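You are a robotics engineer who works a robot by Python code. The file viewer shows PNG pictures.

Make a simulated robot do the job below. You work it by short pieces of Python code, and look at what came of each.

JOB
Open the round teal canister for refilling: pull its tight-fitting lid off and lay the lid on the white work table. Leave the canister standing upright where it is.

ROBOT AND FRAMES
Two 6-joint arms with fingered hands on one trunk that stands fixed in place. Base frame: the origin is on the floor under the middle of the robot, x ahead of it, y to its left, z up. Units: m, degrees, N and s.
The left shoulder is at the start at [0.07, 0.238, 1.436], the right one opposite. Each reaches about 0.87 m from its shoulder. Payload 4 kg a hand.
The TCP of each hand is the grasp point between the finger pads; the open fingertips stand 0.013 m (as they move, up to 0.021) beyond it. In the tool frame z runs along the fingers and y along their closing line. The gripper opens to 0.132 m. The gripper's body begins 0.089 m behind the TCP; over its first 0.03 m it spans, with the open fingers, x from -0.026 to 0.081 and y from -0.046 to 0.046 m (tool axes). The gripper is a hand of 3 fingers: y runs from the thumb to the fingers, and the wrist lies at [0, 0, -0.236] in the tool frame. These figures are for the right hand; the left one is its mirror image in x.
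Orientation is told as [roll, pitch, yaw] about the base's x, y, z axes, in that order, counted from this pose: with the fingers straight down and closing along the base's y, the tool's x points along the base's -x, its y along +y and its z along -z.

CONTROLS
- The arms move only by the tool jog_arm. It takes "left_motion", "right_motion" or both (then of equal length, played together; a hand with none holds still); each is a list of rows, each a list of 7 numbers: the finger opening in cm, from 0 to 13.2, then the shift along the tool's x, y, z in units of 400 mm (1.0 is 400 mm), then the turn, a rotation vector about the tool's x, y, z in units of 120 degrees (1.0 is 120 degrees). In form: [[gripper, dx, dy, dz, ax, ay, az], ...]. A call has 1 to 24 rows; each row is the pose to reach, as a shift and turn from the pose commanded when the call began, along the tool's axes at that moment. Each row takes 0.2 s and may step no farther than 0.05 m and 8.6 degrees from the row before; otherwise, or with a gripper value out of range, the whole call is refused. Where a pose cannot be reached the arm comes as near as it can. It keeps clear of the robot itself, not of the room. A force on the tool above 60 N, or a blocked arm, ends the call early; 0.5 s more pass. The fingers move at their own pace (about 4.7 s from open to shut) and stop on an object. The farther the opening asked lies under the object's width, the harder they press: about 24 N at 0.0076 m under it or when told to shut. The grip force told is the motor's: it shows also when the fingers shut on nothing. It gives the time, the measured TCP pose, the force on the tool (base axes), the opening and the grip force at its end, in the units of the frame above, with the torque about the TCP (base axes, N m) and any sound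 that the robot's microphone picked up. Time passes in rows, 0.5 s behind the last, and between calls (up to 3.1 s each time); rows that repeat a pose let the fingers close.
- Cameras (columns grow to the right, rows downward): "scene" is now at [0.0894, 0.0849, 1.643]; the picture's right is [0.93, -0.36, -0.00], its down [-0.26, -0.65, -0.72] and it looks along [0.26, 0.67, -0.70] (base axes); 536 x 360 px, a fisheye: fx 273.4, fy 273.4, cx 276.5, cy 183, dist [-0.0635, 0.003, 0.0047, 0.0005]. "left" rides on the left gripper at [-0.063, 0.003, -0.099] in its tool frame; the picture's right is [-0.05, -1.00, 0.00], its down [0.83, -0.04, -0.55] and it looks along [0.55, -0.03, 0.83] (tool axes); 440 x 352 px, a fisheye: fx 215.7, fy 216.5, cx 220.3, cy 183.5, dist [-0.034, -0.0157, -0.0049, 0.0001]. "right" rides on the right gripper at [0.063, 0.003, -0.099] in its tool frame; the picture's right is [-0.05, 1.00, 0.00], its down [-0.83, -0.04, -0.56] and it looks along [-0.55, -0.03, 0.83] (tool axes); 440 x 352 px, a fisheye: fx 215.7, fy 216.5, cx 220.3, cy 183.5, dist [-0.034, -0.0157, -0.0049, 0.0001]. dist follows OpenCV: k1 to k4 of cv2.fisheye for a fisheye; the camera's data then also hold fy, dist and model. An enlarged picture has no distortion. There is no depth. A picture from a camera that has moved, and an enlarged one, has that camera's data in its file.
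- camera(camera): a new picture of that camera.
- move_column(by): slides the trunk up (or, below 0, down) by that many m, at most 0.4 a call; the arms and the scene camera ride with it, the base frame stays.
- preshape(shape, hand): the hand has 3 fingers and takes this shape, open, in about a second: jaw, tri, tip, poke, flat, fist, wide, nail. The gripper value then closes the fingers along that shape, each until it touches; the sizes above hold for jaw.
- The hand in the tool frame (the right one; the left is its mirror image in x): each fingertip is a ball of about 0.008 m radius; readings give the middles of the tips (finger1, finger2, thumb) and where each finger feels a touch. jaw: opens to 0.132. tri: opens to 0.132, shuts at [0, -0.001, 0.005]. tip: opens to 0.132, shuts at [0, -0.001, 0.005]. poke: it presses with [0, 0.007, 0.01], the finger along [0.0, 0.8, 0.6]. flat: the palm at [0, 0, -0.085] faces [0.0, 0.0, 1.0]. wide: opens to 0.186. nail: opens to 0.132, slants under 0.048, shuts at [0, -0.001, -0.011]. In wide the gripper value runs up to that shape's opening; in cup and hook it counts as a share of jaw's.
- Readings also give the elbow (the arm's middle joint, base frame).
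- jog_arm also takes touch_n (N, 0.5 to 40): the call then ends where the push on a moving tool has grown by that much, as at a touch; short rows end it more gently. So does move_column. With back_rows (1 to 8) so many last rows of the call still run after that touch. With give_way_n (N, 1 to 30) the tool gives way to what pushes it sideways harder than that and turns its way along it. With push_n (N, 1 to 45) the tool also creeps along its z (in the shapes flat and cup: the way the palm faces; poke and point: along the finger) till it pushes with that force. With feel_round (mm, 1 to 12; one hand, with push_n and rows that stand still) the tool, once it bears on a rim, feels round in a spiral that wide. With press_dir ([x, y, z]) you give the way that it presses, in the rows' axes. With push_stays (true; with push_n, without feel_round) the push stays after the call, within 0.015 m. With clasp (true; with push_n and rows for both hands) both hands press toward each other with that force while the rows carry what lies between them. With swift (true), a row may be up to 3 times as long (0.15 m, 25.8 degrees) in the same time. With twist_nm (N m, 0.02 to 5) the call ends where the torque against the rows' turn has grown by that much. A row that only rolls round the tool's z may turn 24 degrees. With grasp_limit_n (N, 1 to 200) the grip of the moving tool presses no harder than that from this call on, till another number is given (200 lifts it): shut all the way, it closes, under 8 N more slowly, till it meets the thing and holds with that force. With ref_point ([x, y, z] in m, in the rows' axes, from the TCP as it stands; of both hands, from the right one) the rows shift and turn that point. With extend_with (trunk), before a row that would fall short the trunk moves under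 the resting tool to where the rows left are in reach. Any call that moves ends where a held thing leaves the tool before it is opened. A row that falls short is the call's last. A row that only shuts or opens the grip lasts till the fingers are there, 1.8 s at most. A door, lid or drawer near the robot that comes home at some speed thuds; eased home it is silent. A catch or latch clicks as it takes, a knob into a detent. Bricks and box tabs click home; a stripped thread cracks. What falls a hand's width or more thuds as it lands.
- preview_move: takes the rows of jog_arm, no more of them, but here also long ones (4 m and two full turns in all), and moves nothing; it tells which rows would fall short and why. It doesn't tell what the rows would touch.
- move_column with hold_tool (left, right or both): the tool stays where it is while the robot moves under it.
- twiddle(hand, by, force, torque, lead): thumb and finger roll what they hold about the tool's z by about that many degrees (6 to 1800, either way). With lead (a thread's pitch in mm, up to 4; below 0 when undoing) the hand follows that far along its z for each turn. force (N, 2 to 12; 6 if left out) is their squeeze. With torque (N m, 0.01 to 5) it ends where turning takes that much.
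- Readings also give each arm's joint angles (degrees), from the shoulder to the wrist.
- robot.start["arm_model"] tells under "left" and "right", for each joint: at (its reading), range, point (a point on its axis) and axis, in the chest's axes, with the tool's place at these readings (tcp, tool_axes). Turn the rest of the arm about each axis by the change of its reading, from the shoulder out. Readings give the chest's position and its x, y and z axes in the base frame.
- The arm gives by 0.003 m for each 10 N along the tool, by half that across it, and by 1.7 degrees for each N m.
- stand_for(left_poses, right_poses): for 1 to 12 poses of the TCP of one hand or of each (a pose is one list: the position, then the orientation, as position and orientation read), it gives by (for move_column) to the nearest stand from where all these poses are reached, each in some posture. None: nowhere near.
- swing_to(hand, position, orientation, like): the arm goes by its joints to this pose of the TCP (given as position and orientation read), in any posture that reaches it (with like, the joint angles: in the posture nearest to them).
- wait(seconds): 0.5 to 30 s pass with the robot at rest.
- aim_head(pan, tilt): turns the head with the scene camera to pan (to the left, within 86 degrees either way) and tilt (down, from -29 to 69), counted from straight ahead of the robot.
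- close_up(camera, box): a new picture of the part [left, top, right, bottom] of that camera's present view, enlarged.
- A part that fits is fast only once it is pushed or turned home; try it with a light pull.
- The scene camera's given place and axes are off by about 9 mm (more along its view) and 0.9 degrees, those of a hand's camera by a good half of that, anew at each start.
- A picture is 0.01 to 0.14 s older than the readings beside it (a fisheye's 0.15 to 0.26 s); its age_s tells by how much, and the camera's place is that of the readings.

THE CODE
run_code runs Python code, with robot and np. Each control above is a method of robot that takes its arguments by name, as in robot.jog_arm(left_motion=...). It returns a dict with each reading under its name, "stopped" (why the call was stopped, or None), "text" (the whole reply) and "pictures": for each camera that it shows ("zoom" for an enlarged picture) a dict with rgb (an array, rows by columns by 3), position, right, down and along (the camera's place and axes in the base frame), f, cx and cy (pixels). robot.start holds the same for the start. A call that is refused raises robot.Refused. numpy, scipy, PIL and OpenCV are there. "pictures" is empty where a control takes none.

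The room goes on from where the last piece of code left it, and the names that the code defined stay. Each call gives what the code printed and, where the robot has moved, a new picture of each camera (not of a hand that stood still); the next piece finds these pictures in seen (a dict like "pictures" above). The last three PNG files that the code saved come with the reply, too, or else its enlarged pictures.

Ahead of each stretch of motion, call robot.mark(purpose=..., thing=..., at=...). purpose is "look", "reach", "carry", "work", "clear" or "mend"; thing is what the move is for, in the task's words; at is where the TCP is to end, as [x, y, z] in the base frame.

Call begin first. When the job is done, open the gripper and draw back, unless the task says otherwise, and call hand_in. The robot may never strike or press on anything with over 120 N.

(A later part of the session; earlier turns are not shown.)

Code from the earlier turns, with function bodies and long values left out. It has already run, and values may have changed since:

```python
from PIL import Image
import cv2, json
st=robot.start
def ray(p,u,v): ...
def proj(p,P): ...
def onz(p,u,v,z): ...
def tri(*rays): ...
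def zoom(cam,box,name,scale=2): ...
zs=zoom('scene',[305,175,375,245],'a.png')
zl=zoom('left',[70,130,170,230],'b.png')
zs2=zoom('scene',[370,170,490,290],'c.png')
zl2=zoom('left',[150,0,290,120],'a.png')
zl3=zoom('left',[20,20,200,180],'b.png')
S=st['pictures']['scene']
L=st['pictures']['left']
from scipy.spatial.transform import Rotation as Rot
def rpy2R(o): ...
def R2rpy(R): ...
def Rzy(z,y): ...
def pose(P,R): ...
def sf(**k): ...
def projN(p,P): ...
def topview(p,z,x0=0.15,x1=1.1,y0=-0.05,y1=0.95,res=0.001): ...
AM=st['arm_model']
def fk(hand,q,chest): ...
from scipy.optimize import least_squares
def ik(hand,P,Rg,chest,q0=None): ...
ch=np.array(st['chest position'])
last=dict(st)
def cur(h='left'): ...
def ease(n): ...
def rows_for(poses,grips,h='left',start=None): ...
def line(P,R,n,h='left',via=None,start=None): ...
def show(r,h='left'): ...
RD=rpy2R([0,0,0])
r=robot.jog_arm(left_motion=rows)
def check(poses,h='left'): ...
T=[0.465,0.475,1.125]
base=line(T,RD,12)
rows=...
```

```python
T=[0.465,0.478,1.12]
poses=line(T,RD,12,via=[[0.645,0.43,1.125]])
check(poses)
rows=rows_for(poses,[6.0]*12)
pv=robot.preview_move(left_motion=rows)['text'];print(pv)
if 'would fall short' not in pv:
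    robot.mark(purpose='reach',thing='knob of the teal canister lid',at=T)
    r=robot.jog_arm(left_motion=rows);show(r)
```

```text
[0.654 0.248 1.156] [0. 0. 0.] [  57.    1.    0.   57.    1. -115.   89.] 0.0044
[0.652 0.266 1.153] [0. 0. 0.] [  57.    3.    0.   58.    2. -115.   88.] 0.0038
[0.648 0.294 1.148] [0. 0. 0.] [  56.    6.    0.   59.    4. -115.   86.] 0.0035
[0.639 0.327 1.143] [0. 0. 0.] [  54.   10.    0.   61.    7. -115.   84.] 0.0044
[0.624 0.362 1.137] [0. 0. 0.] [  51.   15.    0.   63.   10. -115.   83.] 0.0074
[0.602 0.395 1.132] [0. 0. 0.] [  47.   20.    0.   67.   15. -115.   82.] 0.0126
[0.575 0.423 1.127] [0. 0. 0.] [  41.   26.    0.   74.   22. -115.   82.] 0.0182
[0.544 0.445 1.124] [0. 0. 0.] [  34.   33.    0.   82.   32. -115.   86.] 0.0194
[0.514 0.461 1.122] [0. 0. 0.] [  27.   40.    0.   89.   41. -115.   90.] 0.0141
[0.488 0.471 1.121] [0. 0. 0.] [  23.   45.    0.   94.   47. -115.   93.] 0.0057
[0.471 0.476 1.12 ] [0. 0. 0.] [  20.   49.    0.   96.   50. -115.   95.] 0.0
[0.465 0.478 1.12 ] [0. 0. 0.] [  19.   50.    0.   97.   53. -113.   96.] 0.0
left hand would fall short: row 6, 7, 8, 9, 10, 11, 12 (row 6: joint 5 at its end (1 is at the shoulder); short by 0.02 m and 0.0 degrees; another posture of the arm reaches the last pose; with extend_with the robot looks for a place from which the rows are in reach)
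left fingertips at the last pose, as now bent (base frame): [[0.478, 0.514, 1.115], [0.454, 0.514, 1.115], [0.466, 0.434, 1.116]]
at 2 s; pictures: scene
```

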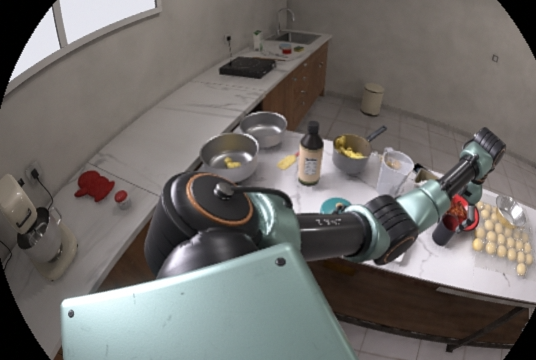

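```python
def jpath(P,R,n,h='left',bump=None):
    q0=np.array(last[h+'_joint angles']);c=np.array(last['chest position'])
    p0,Ra,_=fk(h,q0,c);off=p0-cur(h)[0]
    q1,e=ik(h,np.array(P)+off,R,c,q0);print('goal',q1.round(1),e)
    out=[]
    for s in ease(n):
        q=q0+s*(q1-q0)
        if bump is not None: q=q+np.array(bump)*np.sin(np.pi*s)
        p,Rr,_=fk(h,q,c);out.append((p-off,Rr))
    return out
poses=jpath(T,RD,13,bump=[0,0,0,0,0,3,0])
for p,R in poses: print(p.round(3),R2rpy(R).round(1))
rows=rows_for(poses,[6.0]*13)
pv=robot.preview_move(left_motion=rows)['text'];print(pv)
```

```text
goal [  18.8   50.4    0.    97.2   52.5 -113.5   96. ] 1.4010680429926594e-10
[0.653 0.247 1.154] [-0.3 -0.4  0.4]
[0.651 0.263 1.147] [-1.1 -0.9  1.4]
[0.645 0.287 1.136] [-2.1 -1.8  2.9]
[0.635 0.318 1.124] [-3.  -2.9  4.5]
[0.62  0.352 1.114] [-3.7 -4.1  6. ]
[0.6   0.387 1.107] [-4.  -5.   6.8]
[0.576 0.417 1.105] [-3.7 -5.4  6.9]
[0.549 0.441 1.106] [-3.  -5.1  6. ]
[0.522 0.458 1.109] [-2.1 -4.1  4.6]
[0.499 0.468 1.113] [-1.3 -2.7  2.9]
[0.48  0.474 1.117] [-0.6 -1.4  1.4]
[0.469 0.477 1.119] [-0.1 -0.4  0.4]
[0.465 0.478 1.12 ] [-0.  0. -0.]
every row is in reach
left fingertips at the last pose, as now bent (base frame): [[0.478, 0.514, 1.115], [0.454, 0.514, 1.115], [0.466, 0.434, 1.116]]
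at 2 s; pictures: scene
```

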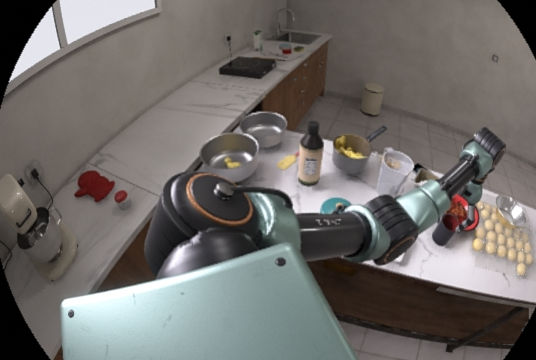

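```python
robot.mark(purpose='reach',thing='knob of the teal canister lid',at=T)
r=robot.jog_arm(left_motion=rows);show(r)
```

```text
clock: 5.5
left_position: [0.4675, 0.4781, 1.1196]
left_orientation: [0.1, -0.3, 0.1]
left_wrist_force: [-0.4, 0.6, -0.2]
left_moment: [-0.02, -0.01, -0.02]
left_grip_width: 0.0603
left_grip_force: 0.1
left_shape: jaw
left_fingertips: [[-0.012, 0.0381, 0.0051], [0.0111, 0.0379, 0.0051], [-0.0005, -0.0391, 0.0039]]
left_joint angles: [18.6, 50.1, 0.0, 97.1, 52.1, -112.6, 96.0]
left_elbow: [0.1645, 0.4845, 1.2515]
left joints allow a turn about the tool's z of: [260.0, -70.0]
trunk travel left (down, up): [-0.882, 0.058]
chest position: [0.004, 0.001, 1.4371]
at 6 s; pictures: scene, left
```

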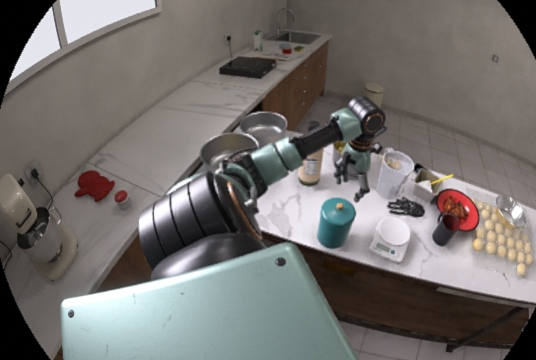

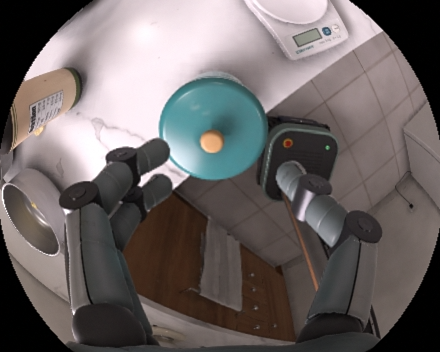

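```python
S1=seen['scene'];L1=seen['left']
zs3=zoom('scene',[305,187,369,251],'a.png')
zl4=zoom('left',[150,62,278,190],'b.png')
zs4=zoom('scene',[300,130,430,260],'c.png')
for z in (zs3,zl4,zs4): print({a:(b if a!='rgb' else b.shape) for a,b in z.items()})
```

```text
{'position': array([0.0879, 0.0864, 1.643 ]), 'right': array([ 0.9316, -0.3635, -0.0024]), 'down': array([-0.2557, -0.6507, -0.715 ]), 'along': array([ 0.2583,  0.6667, -0.6991]), 'f': 1999.5, 'cx': -200.9, 'cy': -14.8, 'age_s': 0.171, 'rgb': (536, 536, 3)}
{'position': array([0.5286, 0.4818, 1.2182]), 'right': array([ 0.0553, -0.9985,  0.0009]), 'down': array([-0.8332, -0.0457,  0.5511]), 'along': array([-0.5502, -0.0312, -0.8344]), 'f': 623.2, 'cx': 243.4, 'cy': 419.7, 'age_s': 0.212, 'rgb': (440, 440, 3)}
{'position': array([0.0879, 0.0864, 1.643 ]), 'right': array([ 0.9316, -0.3635, -0.0024]), 'down': array([-0.2557, -0.6507, -0.715 ]), 'along': array([ 0.2583,  0.6667, -0.6991]), 'f': 915.9, 'cx': -79.4, 'cy': 217.6, 'age_s': 0.171, 'rgb': (536, 536, 3)}
at 6 s; pictures: a.png, b.png, c.png
```

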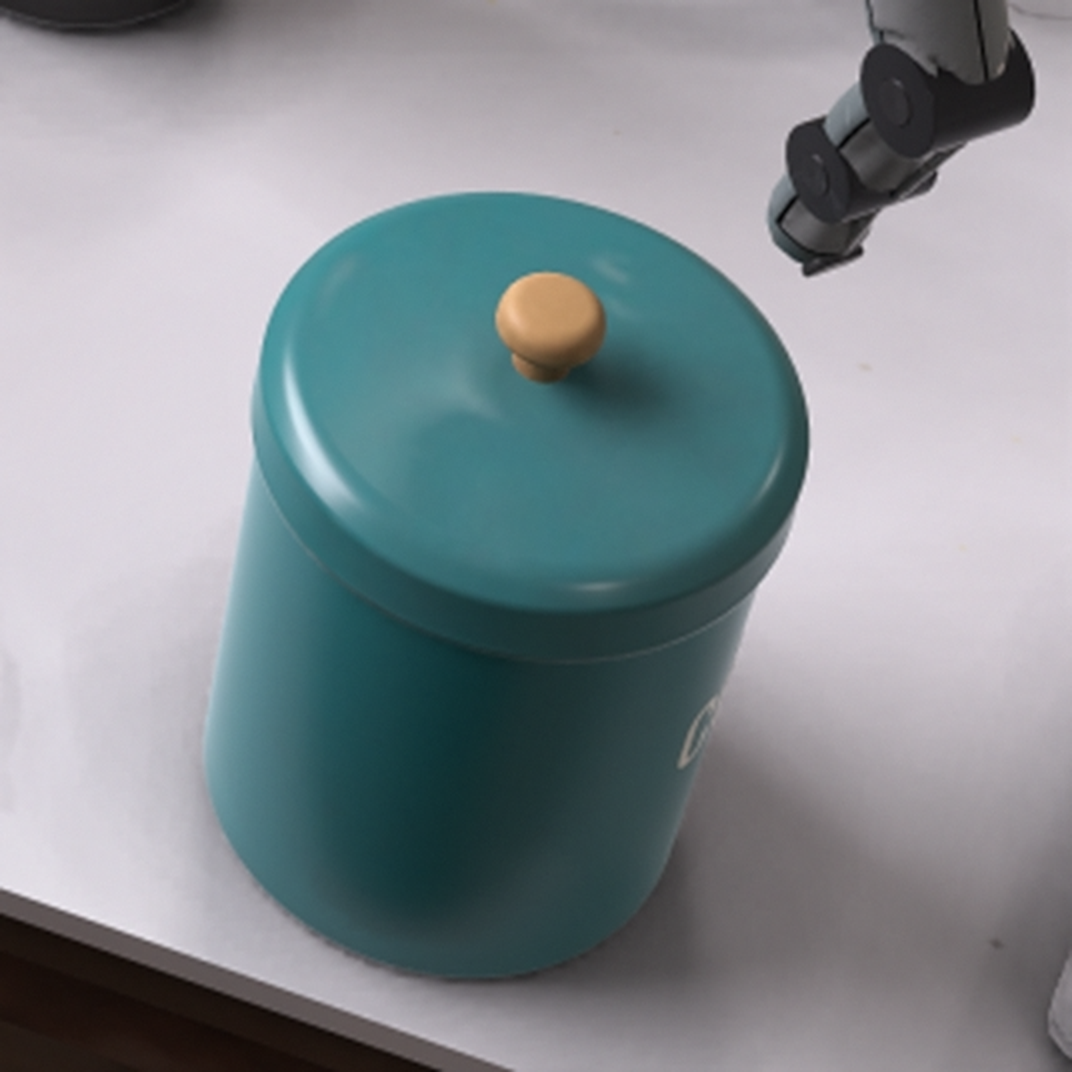

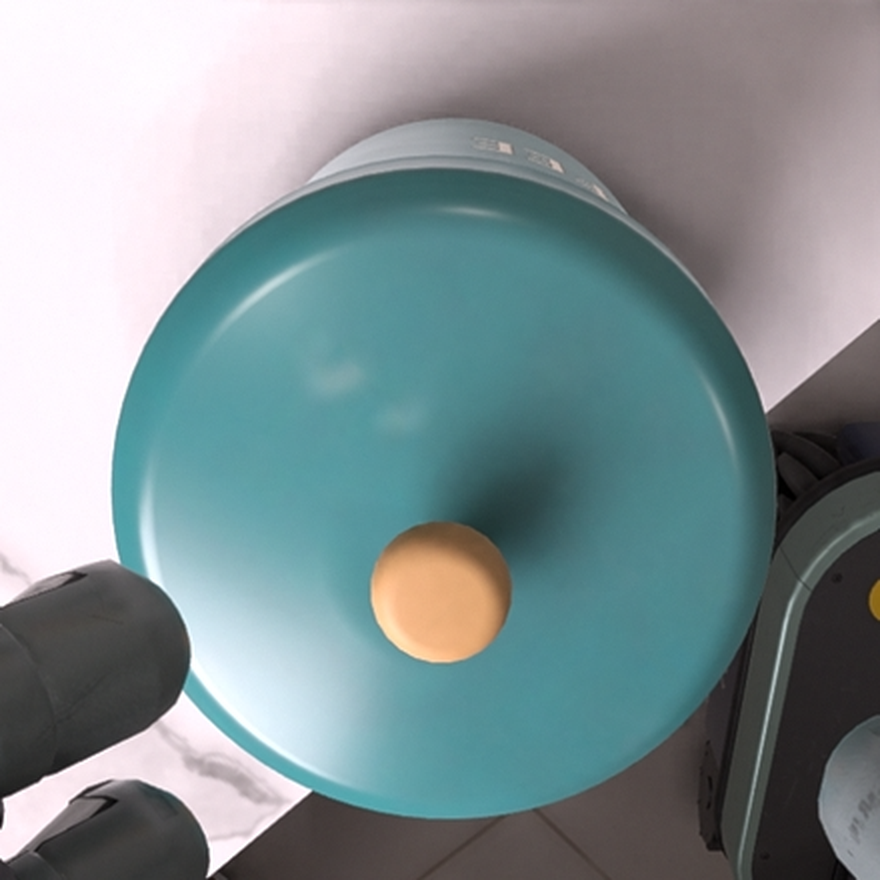

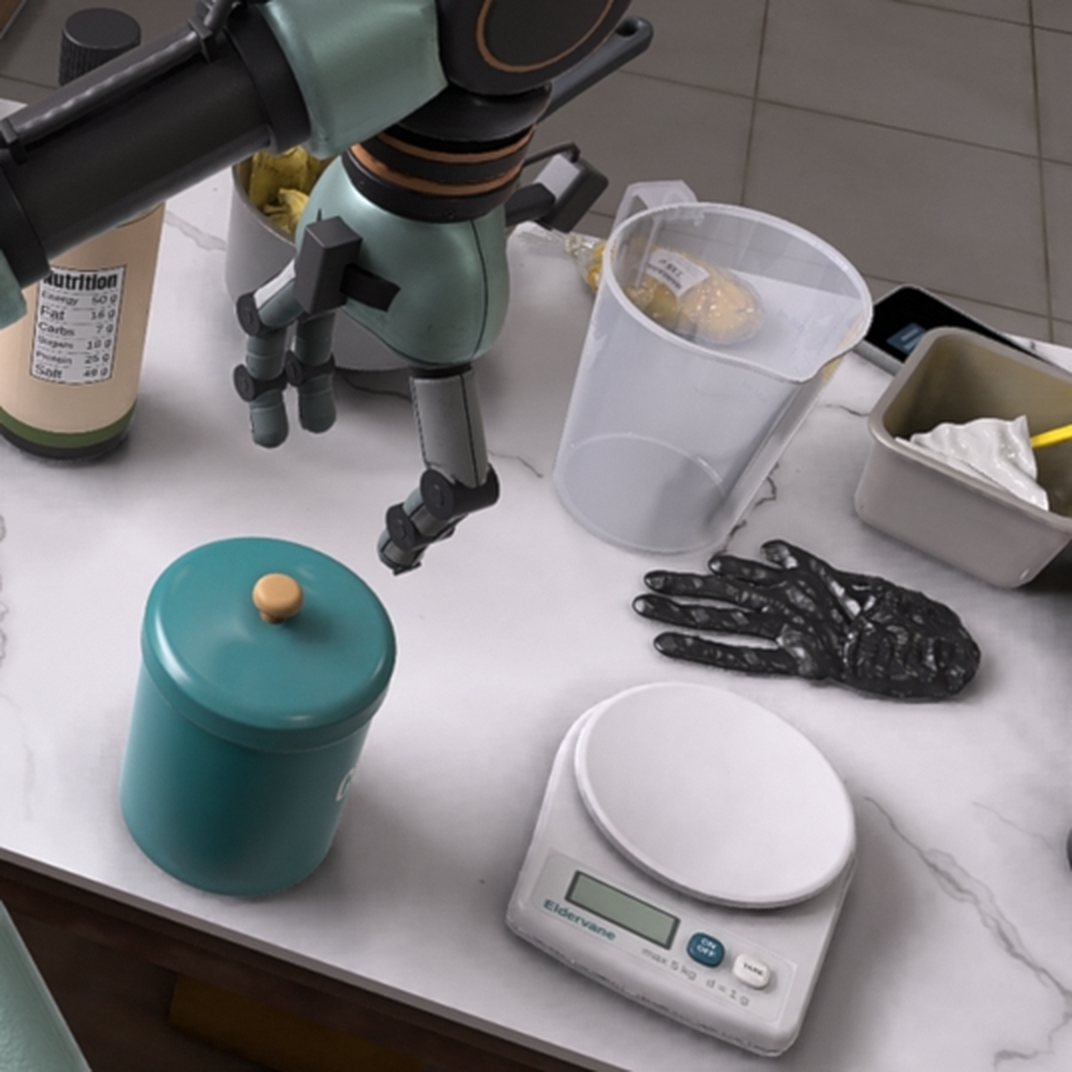

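```python
print(tri(ray(zs3,551/2,319/2),ray(zl4,441/2,592/2)))
zl5=zoom('left',[130,100,320,230],'a.png')
zl6=zoom('left',[240,0,360,110],'b.png')
P,R=cur()
tips=[P+R@np.array(t) for t in last['left_fingertips']]
im=np.array(Image.open('a.png'))
def drawball(im,z,Q,r,col=(255,255,0)):
    o=np.array(z['position']);d=Q-o;d/=np.linalg.norm(d);a=np.cross(d,[1,0,0]);a/=np.linalg.norm(a);b=np.cross(d,a)
    pts=np.array([proj(z,Q+r*(a*np.cos(t)+b*np.sin(t)))*2 for t in np.linspace(0,6.283,40)]).round().astype(np.int32)
    cv2.polylines(im,[pts],True,col,1)
for t in tips: drawball(im,zl5,t,0.008)
Image.fromarray(im).save('a.png')
zs5=zoom('scene',[325,160,385,220],'c.png')
im=np.array(Image.open('c.png'))
for t in tips: drawball(im,zs5,t,0.008); print(proj(zs5,t)*2,proj(zl5,t)*2)
Image.fromarray(im).save('c.png')
```

```text
(array([0.4517, 0.4909, 1.043 ]), [0.0079, 0.0079])
[430.1861 413.6929] [127.5609 394.4119]
[324.9871 446.3506] [149.7131 541.0531]
[616.7603 711.5786] [696.9149 500.913 ]
at 6 s; pictures: b.png, a.png, c.png
```

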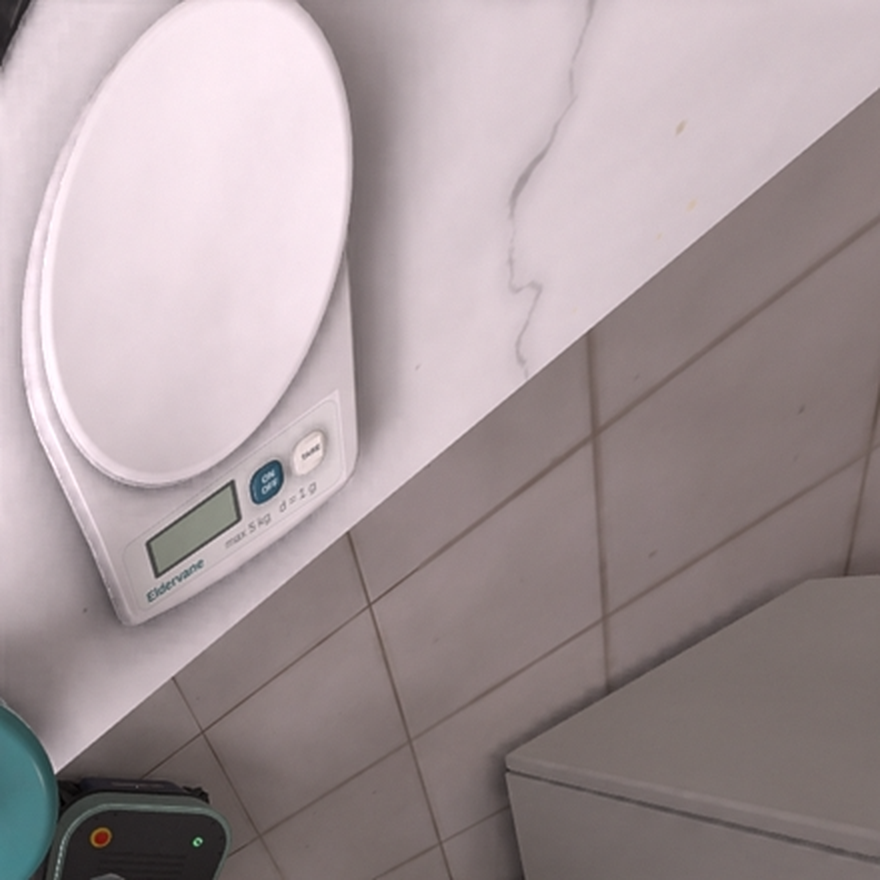

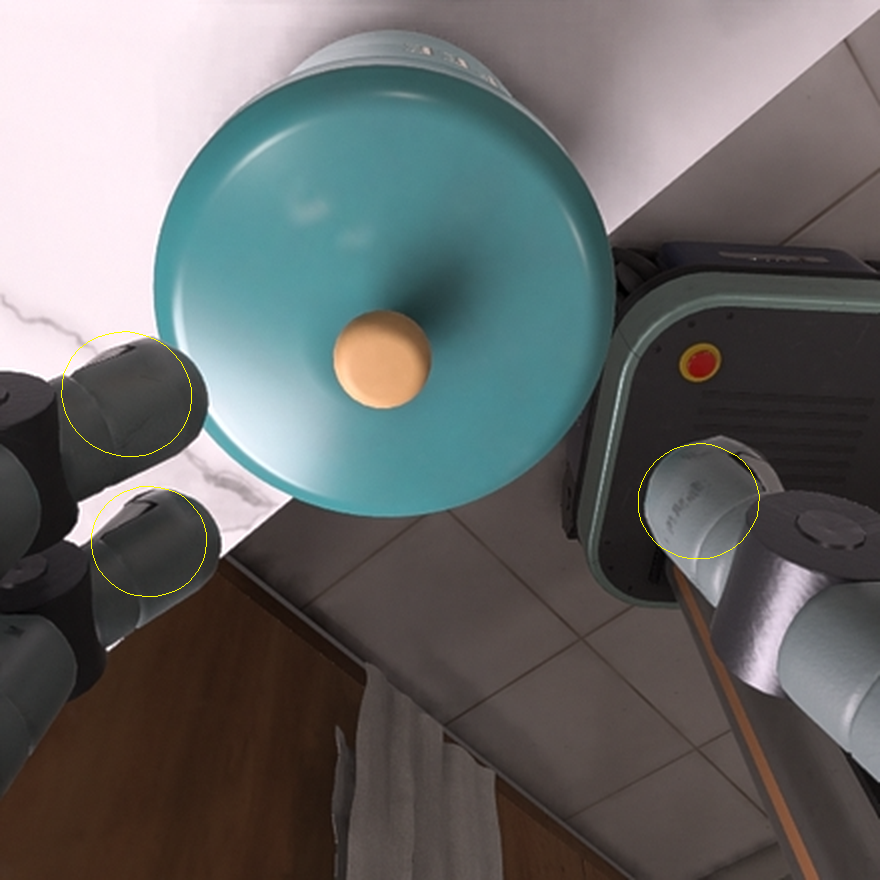

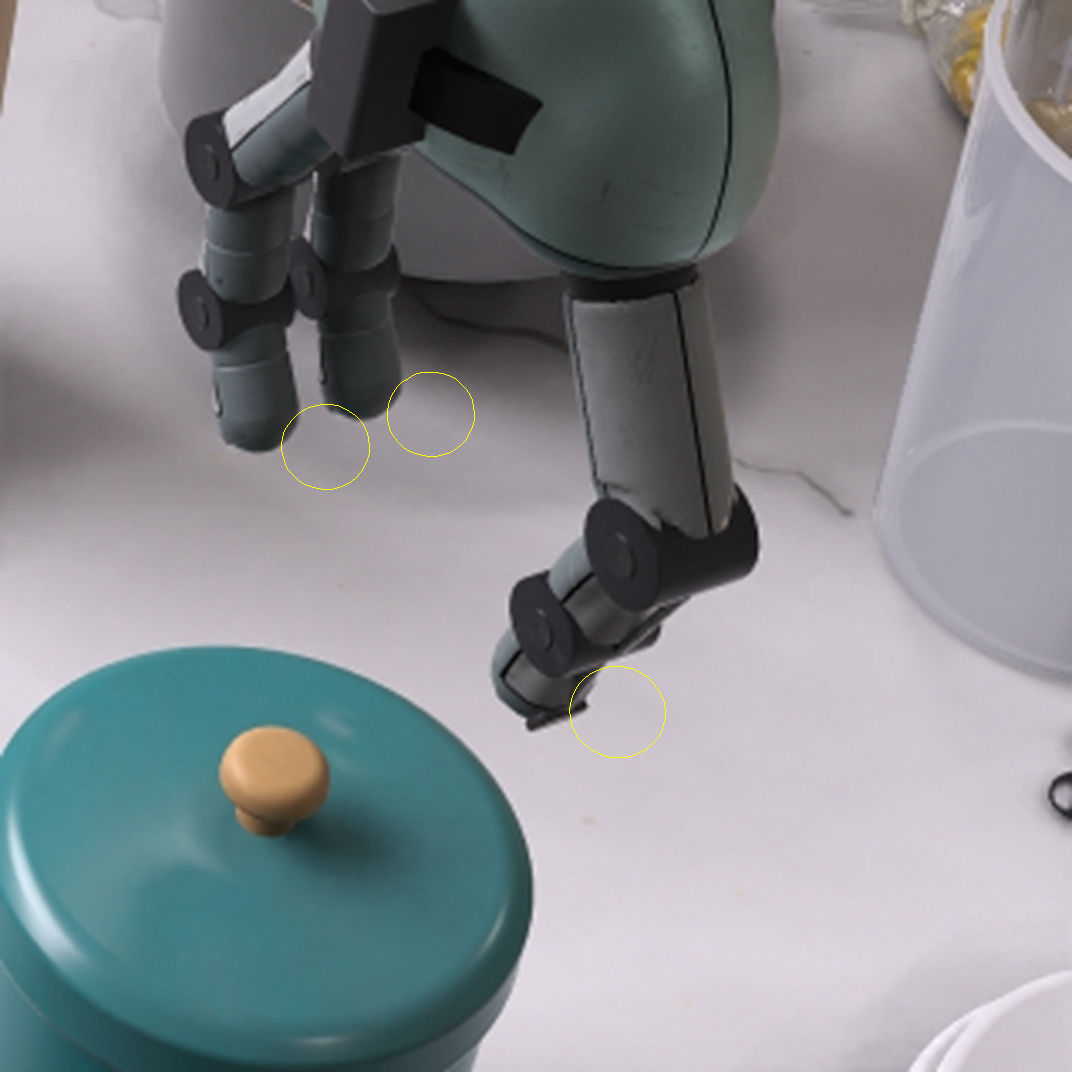

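```python
def corr(p,x):
    q=dict(p);A=np.column_stack([p['right'],p['down'],p['along']])
    B=A@Rot.from_rotvec(x[3:6]).as_matrix()
    q['position']=np.array(p['position'])+A@x[:3];q['right'],q['down'],q['along']=B.T
    return q
fixed=[('s',zs5,(360,378),tips[0]),('s',zs5,(256,410),tips[1]),('s',zs5,(540,670),tips[2]),
       ('l',zl5,(143,398),tips[0]),('l',zl5,(163,544),tips[1]),('l',zl5,(703,500),tips[2])]
free=[ # on table
 [('s',zs2,(463,712)),('l',zl2,(604,545)),('l',zl6,(681,127))],
 [('s',zs2,(476,762)),('l',zl2,(661,607)),('l',zl6,(692,205))],
 [('s',zs2,(357,740)),('l',zl2,(552,754)),('l',zl6,(527,379))],
 [('l',zl2,(404,746)),('l',zl6,(417,367))],
 [('s',zs3,(996,943)),('l',zl,(638,222)),('l',zl6,(86,609))],
 [('s',zs2,(412,597)),('l',zl2,(415,412))],
 [('s',zs2,(470,621)),('l',zl2,(502,339))],
 [('s',zs,(1043,215)),('l',zl3,(333,561))],
 # others
 [('s',zs4,(705,949)),('l',zl,(861,70)),('l',zl6,(267,481))],
 [('s',zs4,(566,899)),('l',zl,(715,208)),('l',zl6,(155,579))],
 [('s',zs3,(551,319)),('l',zl4,(441,592))]]
X0=np.array([tri(*[ray(z,u[0]/2,u[1]/2) for c,z,u in f])[0] for f in free])
def res(x):
    cs={'s':x[:6],'l':x[6:12]};zt=x[12];X=x[13:].reshape(-1,3);o=[]
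    o+=list(x[:3]/[.006,.006,.01])+list(x[3:6]/np.radians(.6))+list(x[6:9]/[.003,.003,.005])+list(x[9:12]/np.radians(.35))
    def e(c,z,u,Q,sig):
        oo,d=ray(corr(z,cs[c]),u[0]/2,u[1]/2);return list(np.cross(Q-oo,d)/sig)
    for c,z,u,Q in fixed:o+=e(c,z,u,Q,.001)
    for i,f in enumerate(free):
        for c,z,u in f:o+=e(c,z,u,X[i],.001)
        if i<8:o.append((X[i,2]-zt)/.0005)
    return np.array(o)
sol=least_squares(res,np.r_[np.zeros(12),.885,X0.ravel()]);x=sol.x
CS,CL=x[:6],x[6:12]
print(CS,CL,'table',x[12],'cost',sol.cost);print(x[13:].reshape(-1,3))
K=x[-3:]
a=corr(zs3,CS);b=corr(zl4,CL)
dep=(K-a['position'])@a['along'];print('knob dia scene',55/a['f']*dep,'hand',70.5/b['f']*((K-b['position'])@b['along']))
def circ(im,z,C,r,zz,col):
    pts=np.array([proj(z,[C[0]+r*np.cos(t),C[1]+r*np.sin(t),zz])*2 for t in np.linspace(0,6.283,90)]).round().astype(np.int32)
    cv2.polylines(im,[pts],True,col,1)
def fitc(z,pts,C):
    def f(v): return [np.linalg.norm(onz(z,u/2,w/2,v[1])[:2]-C[:2])-v[0] for u,w in pts]
    s=least_squares(f,[.05,1.]);return s.x,np.abs(s.fun).max()
print('lid lower edge',fitc(a,[(258,460),(320,565),(420,632),(560,663),(680,641),(760,583)],K))
print('base',fitc(a,[(207,780),(260,885),(360,953),(480,978),(580,955),(655,885)],K))
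print('stem foot',[onz(a,543/2,382/2,zz)[:2]-K[:2] for zz in (1.02,1.025,1.03,1.035)])
```

```text
[ 0.0147 -0.0001 -0.0344 -0.0085 -0.013   0.0016] [-0.0037 -0.0011 -0.0028 -0.0098  0.0157  0.018 ] table 0.8859575113812663 cost 57.70032971277361
[[0.7248 0.1788 0.8861]
 [0.7074 0.1545 0.8861]
 [0.6547 0.1889 0.8859]
 [0.6552 0.2485 0.8858]
 [0.5463 0.3967 0.8852]
 [0.7573 0.2467 0.8859]
 [0.7769 0.2203 0.886 ]
 [0.7303 0.6145 0.8867]
 [0.6043 0.32   0.9073]
 [0.5625 0.3654 0.9042]
 [0.4549 0.485  1.0394]]
knob dia scene 0.022420180265118616 hand 0.02172621540106485
lid lower edge (array([0.0562, 0.9995]), np.float64(0.0002278486750778505))
base (array([0.0539, 0.8763]), np.float64(0.0011583091133853599))
stem foot [array([ 0.0008, -0.0007]), array([-0.002, -0.004]), array([-0.0048, -0.0073]), array([-0.0076, -0.0106])]
at 6 s; pictures: none, as the robot has not moved
```

```python
def go(poses,grips,h='left',start=None,**k):
    if np.isscalar(grips): grips=[grips]*len(poses)
    rows=rows_for(poses,grips,h,start)
    pv=robot.preview_move(**{h+'_motion':rows})['text']
    if 'would fall short' in pv: print('NOT RUN',pv); return None
    r=robot.jog_arm(**{h+'_motion':rows},**k);show(r,h);return r
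T=[0.455,0.4835,1.066]
robot.mark(purpose='reach',thing='knob of the teal canister lid',at=T)
r=go(line(T,RD,5),4.2)
```

```text
clock: 6.9
left_position: [0.4534, 0.4809, 1.0653]
left_orientation: [0.2, 0.2, 0.1]
left_wrist_force: [-0.4, 0.3, -0.2]
left_moment: [0.01, -0.01, 0.0]
left_grip_width: 0.0425
left_grip_force: 0.0
left_shape: jaw
left_fingertips: [[-0.0123, 0.0281, 0.0055], [0.0121, 0.0283, 0.0049], [-0.0005, -0.0303, 0.0041]]
left_joint angles: [11.6, 49.6, 0.0, 95.9, 50.6, -105.5, 94.8]
left_elbow: [0.1417, 0.4805, 1.2376]
left joints allow a turn about the tool's z of: [260.0, -70.0]
trunk travel left (down, up): [-0.882, 0.058]
chest position: [0.0039, 0.0012, 1.4371]
at 7 s; pictures: scene, left
```

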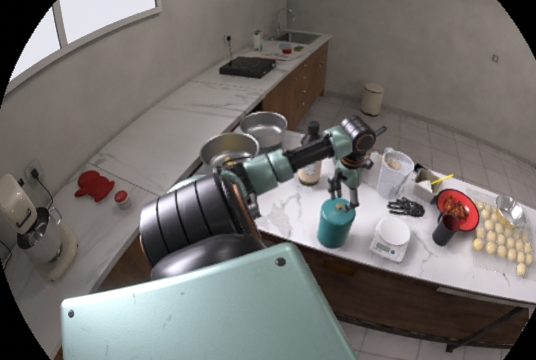

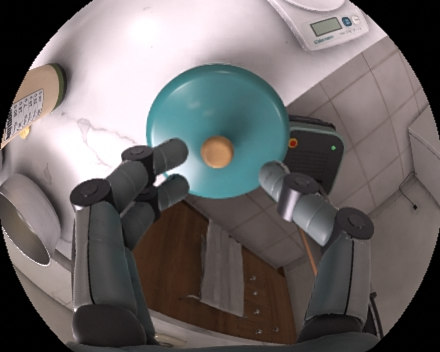

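```python
zl7=zoom('left',[140,90,300,230],'a.png')
zs6=zoom('scene',[315,180,370,235],'b.png')
P,R=cur();tips2=[P+R@np.array(t) for t in last['left_fingertips']]
for n,z,c in (('a.png',zl7,CL),('b.png',zs6,CS)):
    im=np.array(Image.open(n));zz=corr(z,c)
    for t in tips2: drawball(im,zz,t,0.008);print(n,proj(zz,t)*2)
    circ(im,zz,K,0.011,K[2],(255,0,0));print(proj(zz,K)*2)
    Image.fromarray(im).save(n)
def knob(z):
    h=cv2.cvtColor(z['rgb'],cv2.COLOR_RGB2HSV);m=((h[...,0]>7)&(h[...,0]<25)&(h[...,1]>80)&(h[...,2]>90)).astype(np.uint8)
    c=max(cv2.findContours(m,cv2.RETR_EXTERNAL,cv2.CHAIN_APPROX_NONE)[0],key=cv2.contourArea);return cv2.fitEllipse(c)
e1,e2=knob(zl4),knob(zl7);print(e1,e2)
for c in (CL,CL*0): print(tri(ray(corr(zl4,c),*e1[0]),ray(corr(zl7,c),*e2[0])))
```

```text
a.png [219.7834 431.1837]
a.png [231.7722 609.4267]
a.png [714.4627 539.931 ]
[427.8106 440.4848]
b.png [477.8595 339.904 ]
b.png [372.8447 369.5819]
b.png [581.0235 558.5069]
[476.8516 503.2331]
((220.92596435546875, 295.0905456542969), (65.56600189208984, 68.4911880493164), 139.3792724609375) ((214.00662231445312, 211.24526977539062), (76.11073303222656, 77.8875961303711), 89.5820541381836)
(array([0.45  , 0.4845, 1.0251]), [0.0005, 0.0005])
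(array([0.4539, 0.4842, 1.0334]), [0.0008, 0.0008])
at 7 s; pictures: a.png, b.png
```

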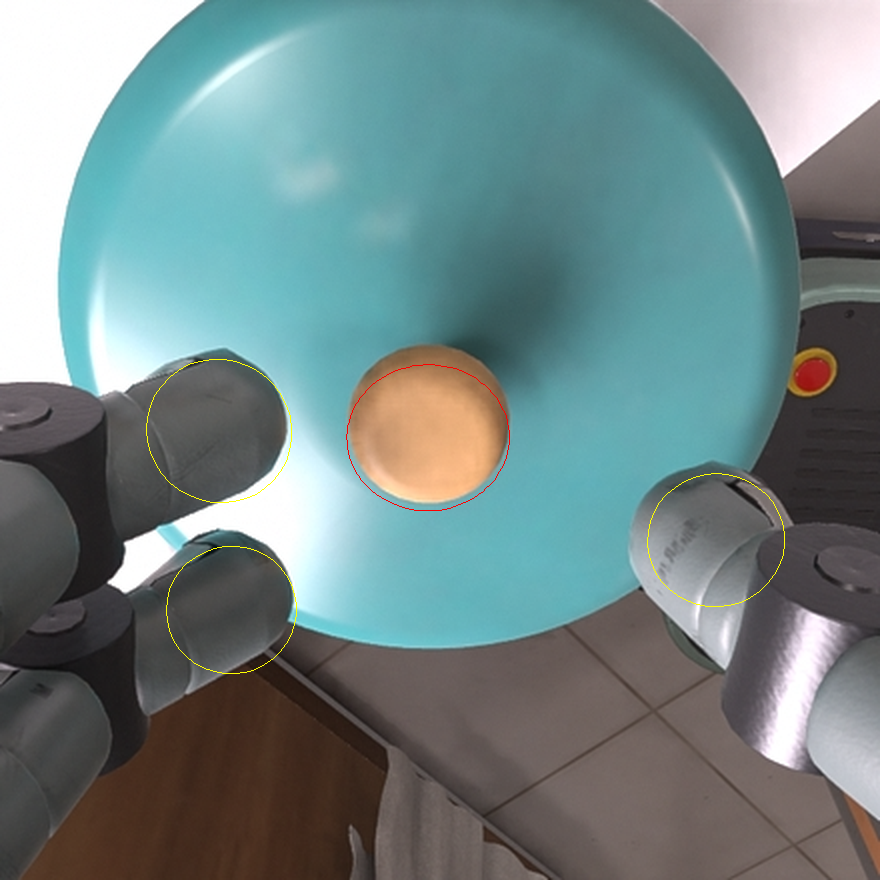

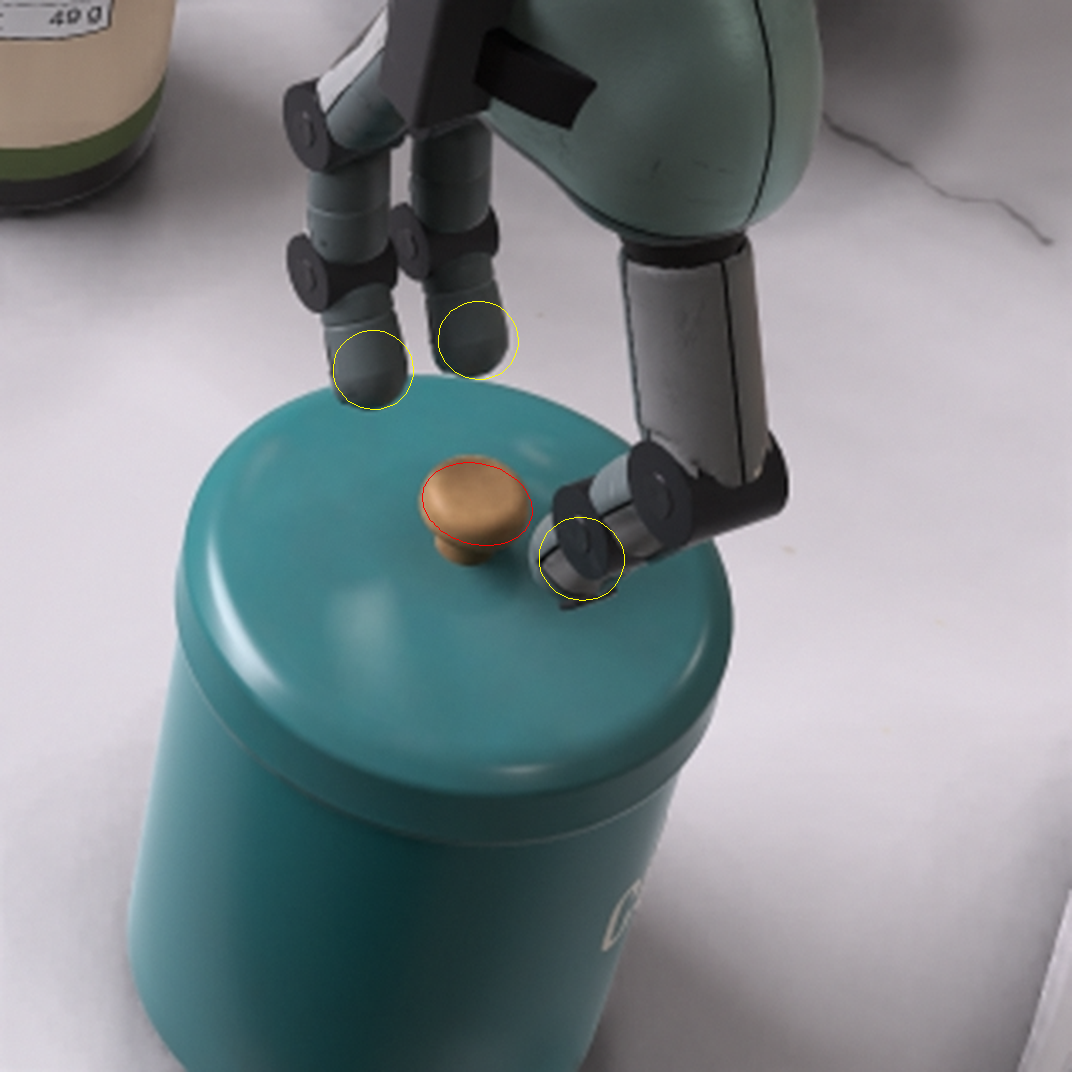

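```python
T=[0.4555,0.4838,1.037]
robot.mark(purpose='reach',thing='knob of the teal canister lid',at=T)
P,R=cur()
poses=[]
for i,s in enumerate([.18,.36,.54,.70,.82,.92,1.0]):
    p=P+(np.array(T)-P)*np.array([min(1,s*1.8),min(1,s*1.8),s]);poses.append((p,RD))
r=go(poses,3.6,touch_n=2.0)
```

```text
clock: 8.8
left_position: [0.4544, 0.4857, 1.0419]
left_orientation: [-0.1, 0.0, -0.4]
left_wrist_force: [0.6, -0.4, 1.6]
left_moment: [0.04, 0.02, 0.0]
left_grip_width: 0.0354
left_grip_force: 0.1
left_shape: jaw
left_fingertips: [[-0.0119, 0.0255, 0.005], [0.0118, 0.0259, 0.0055], [0.0005, -0.0271, 0.0037]]
left_touch: [-, [0.0088, 0.0247, 0.0135], -]
left_joint angles: [10.2, 48.2, 0.0, 93.4, 48.7, -102.2, 92.3]
left_elbow: [0.141, 0.4758, 1.2327]
left joints allow a turn about the tool's z of: [260.0, -80.0]
trunk travel left (down, up): [-0.882, 0.058]
chest position: [0.0039, 0.0009, 1.4371]
stopped in row 7 (left hand): the force on the tool changed by as much as was asked; the commanded pose now lies on the row's line, as far along as the tool got
at 9 s; pictures: scene, left
```

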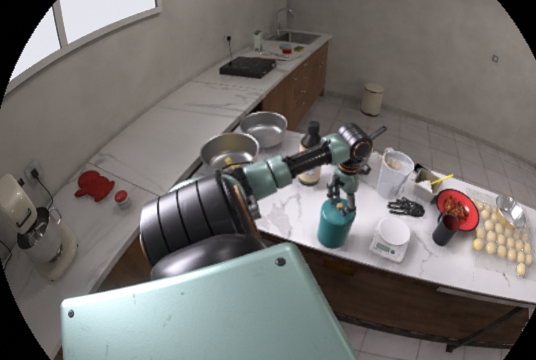

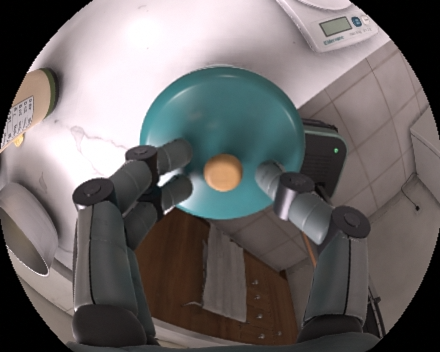

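```python
zl8=zoom('left',[140,100,300,240],'a.png')
zs7=zoom('scene',[305,187,369,251],'b.png')
P,R=cur();e=knob(zl8)
for c in (CL,CL*0):
    for zz in (1.039,1.042): print(R.T@(onz(corr(zl8,c),*e[0],zz)-P))
    print([proj(corr(zl8,c),P+R@np.array(t))*2 for t in last['left_fingertips']])
print(np.array(e[0])*2)
```

```text
[-0.0023 -0.0005  0.0029]
[-0.0041 -0.0003 -0.0001]
[array([227.822 , 369.5539]), array([238.0191, 542.8523]), array([684.632 , 484.6052])]
[-0.0023 -0.0021  0.0029]
[-0.0041 -0.002  -0.0001]
[array([208.5995, 362.6494]), array([219.6421, 540.7738]), array([676.3397, 488.8985])]
[460.1164 461.3587]
at 9 s; pictures: a.png, b.png
```

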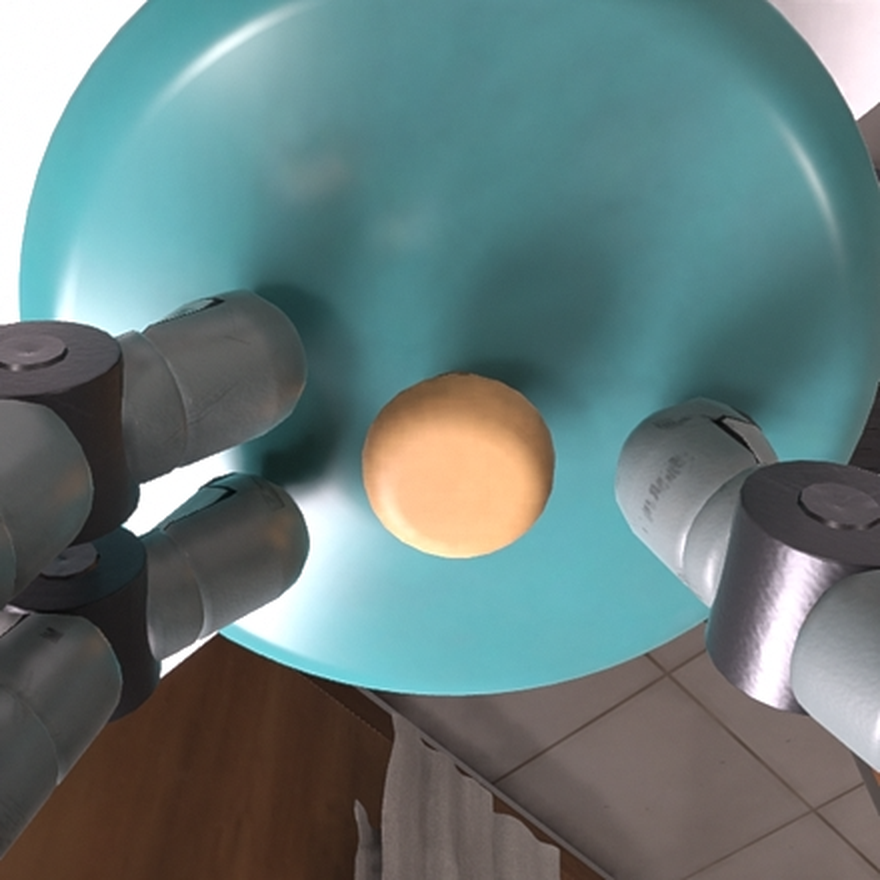

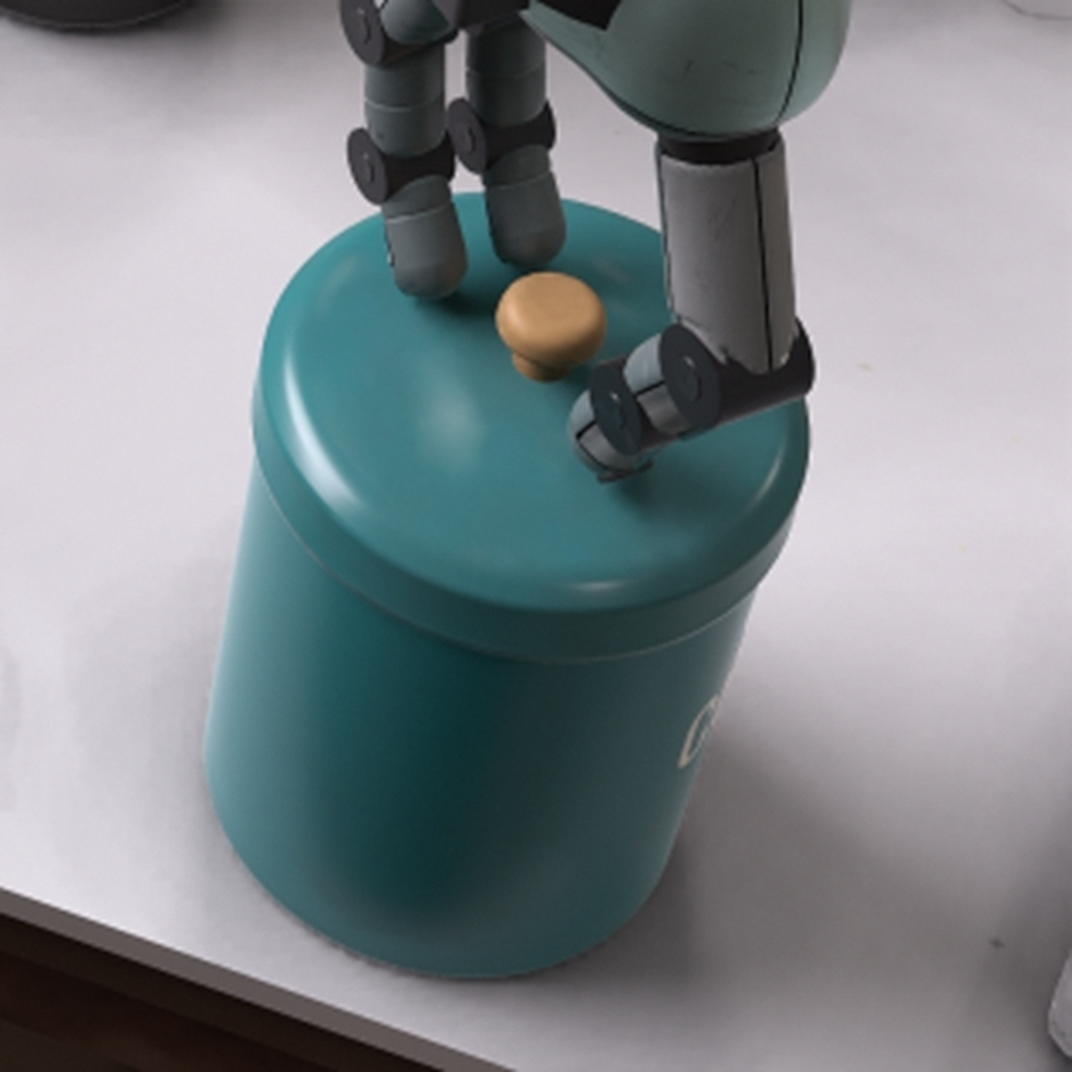

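```python
P,R=cur()
d=np.array([-0.0025,-0.0015,-0.001])
robot.mark(purpose='reach',thing='knob of the teal canister lid',at=[float(v) for v in P+R@d])
row=lambda g,d,a=(0,0,0):[float(g)]+[float(v)/0.4 for v in d]+[float(v)/120 for v in a]
r=robot.jog_arm(left_motion=[row(2.8,d),row(0,d),row(0,d),row(0,d)],grasp_limit_n=24);show(r)
zs8=zoom('scene',[305,187,369,251],'b.png')
zl9=zoom('left',[140,100,300,240],'a.png')
```

```text
clock: 10.5
left_position: [0.4575, 0.4848, 1.0424]
left_orientation: [-0.2, -0.1, -0.4]
left_wrist_force: [-0.3, -2.2, 0.0]
left_mean force: [-0.29, -0.77, 0.31]
left_moment: [-0.01, -0.02, -0.02]
left_grip_width: 0.0183
left_grip_force: 24.0
left_shape: jaw
left_fingertips: [[-0.0123, 0.0121, 0.003], [0.0118, 0.0159, 0.0038], [0.0002, -0.0118, 0.0017]]
left_touch: [[-0.0067, 0.0103, 0.004], [0.007, 0.0128, 0.0048], [0.0007, -0.0073, 0.003]]
left_joint angles: [11.1, 47.4, 0.0, 93.1, 48.0, -102.8, 92.0]
left_elbow: [0.1423, 0.474, 1.2285]
left joints allow a turn about the tool's z of: [260.0, -80.0]
trunk travel left (down, up): [-0.882, 0.058]
chest position: [0.004, 0.0007, 1.4371]
at 11 s; pictures: scene, left, b.png, a.png
```

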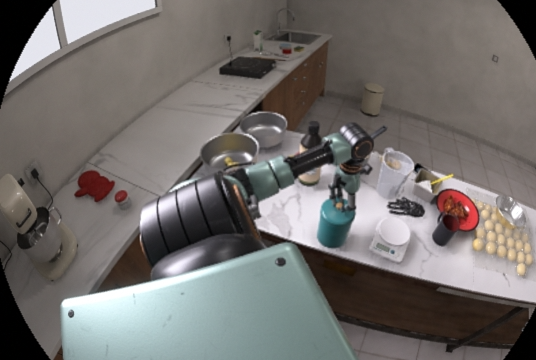

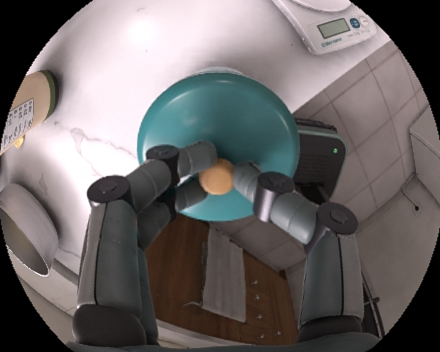

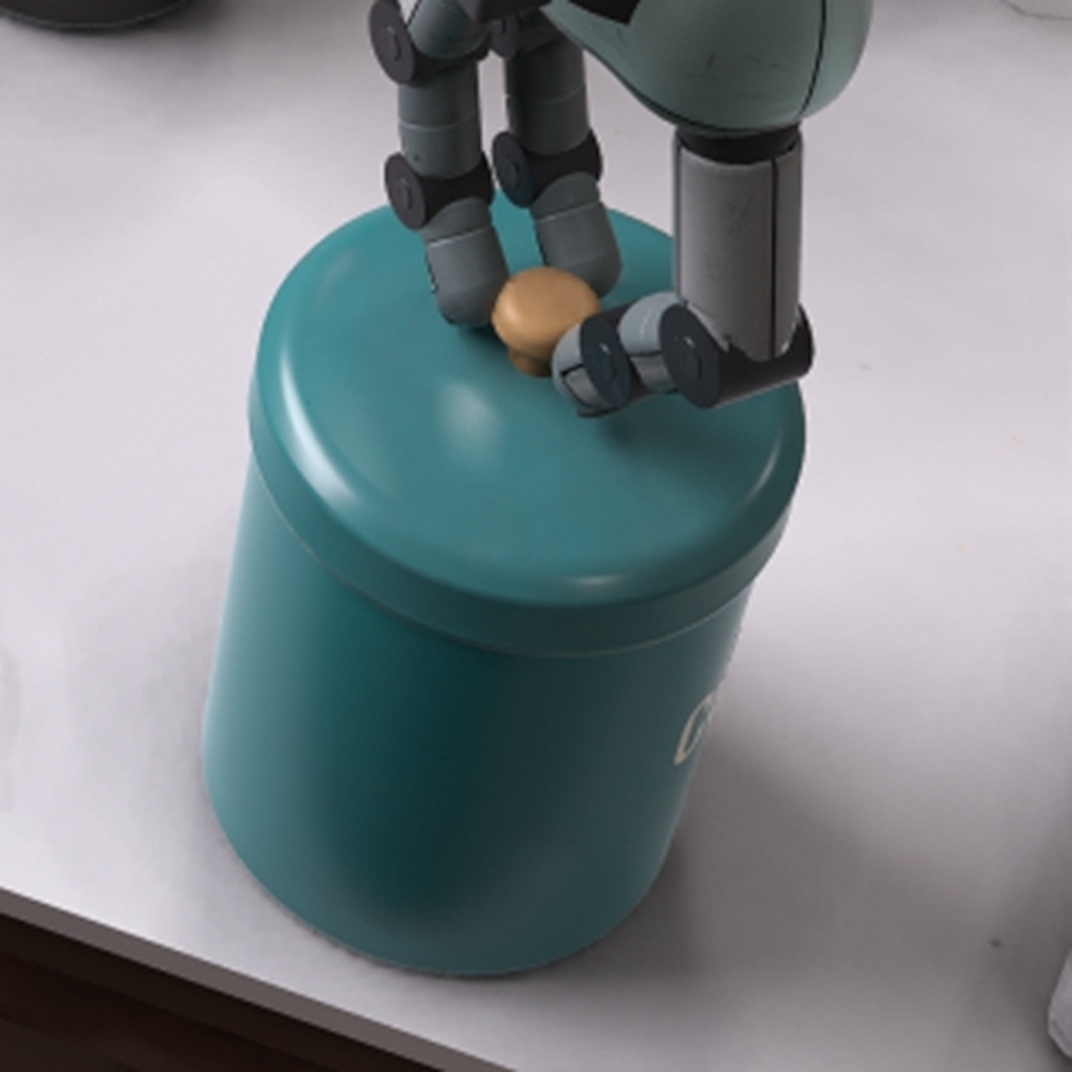

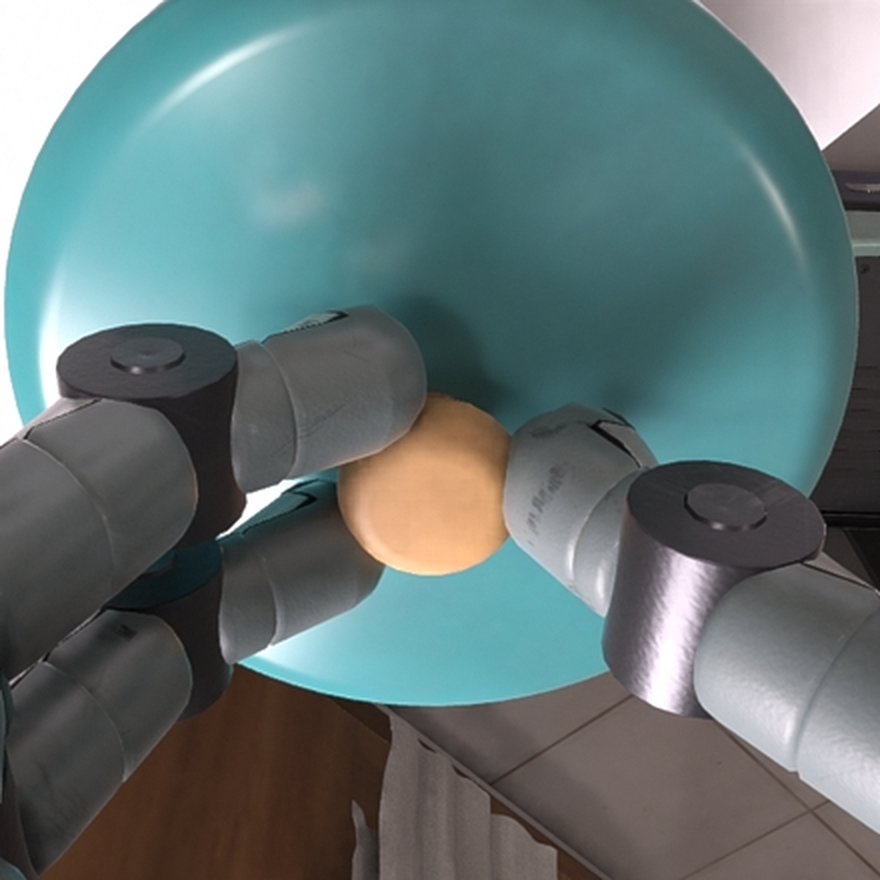

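```python
P,R=cur();Pg=P.copy()
robot.mark(purpose='work',thing='pull the lid off the teal canister',at=[float(P[0]),float(P[1]),float(P[2]+0.007)])
rows=[row(0,(0,0,-z/1000)) for z in (1,2.2,3.4,4.6,5.8,7,7,7,7)]
r=robot.jog_arm(left_motion=rows);show(r)
zs9=zoom('scene',[305,187,369,251],'b.png')
zl10=zoom('left',[140,100,300,240],'a.png')
```

```text
clock: 12.4
left_position: [0.4572, 0.4833, 1.0493]
left_orientation: [-0.1, -0.1, -0.4]
left_wrist_force: [1.7, 0.2, -0.2]
left_mean force: [0.52, -0.01, -0.59]
left_moment: [-0.03, -0.02, 0.03]
left_grip_width: 0.0172
left_grip_force: 24.5
left_shape: jaw
left_fingertips: [[-0.0123, 0.0121, 0.003], [0.0118, 0.0159, 0.0038], [0.0006, -0.012, 0.0024]]
left_touch: [[-0.0075, 0.0092, 0.0057], [0.0081, 0.0124, 0.0048], [0.0012, -0.0075, 0.004]]
left_joint angles: [11.1, 48.2, 0.0, 94.0, 48.9, -103.4, 92.7]
left_elbow: [0.1406, 0.4751, 1.2331]
left joints allow a turn about the tool's z of: [260.0, -80.0]
trunk travel left (down, up): [-0.882, 0.058]
chest position: [0.0044, 0.0012, 1.4371]
heard: pop
at 12 s; pictures: scene, left, b.png, a.png
```

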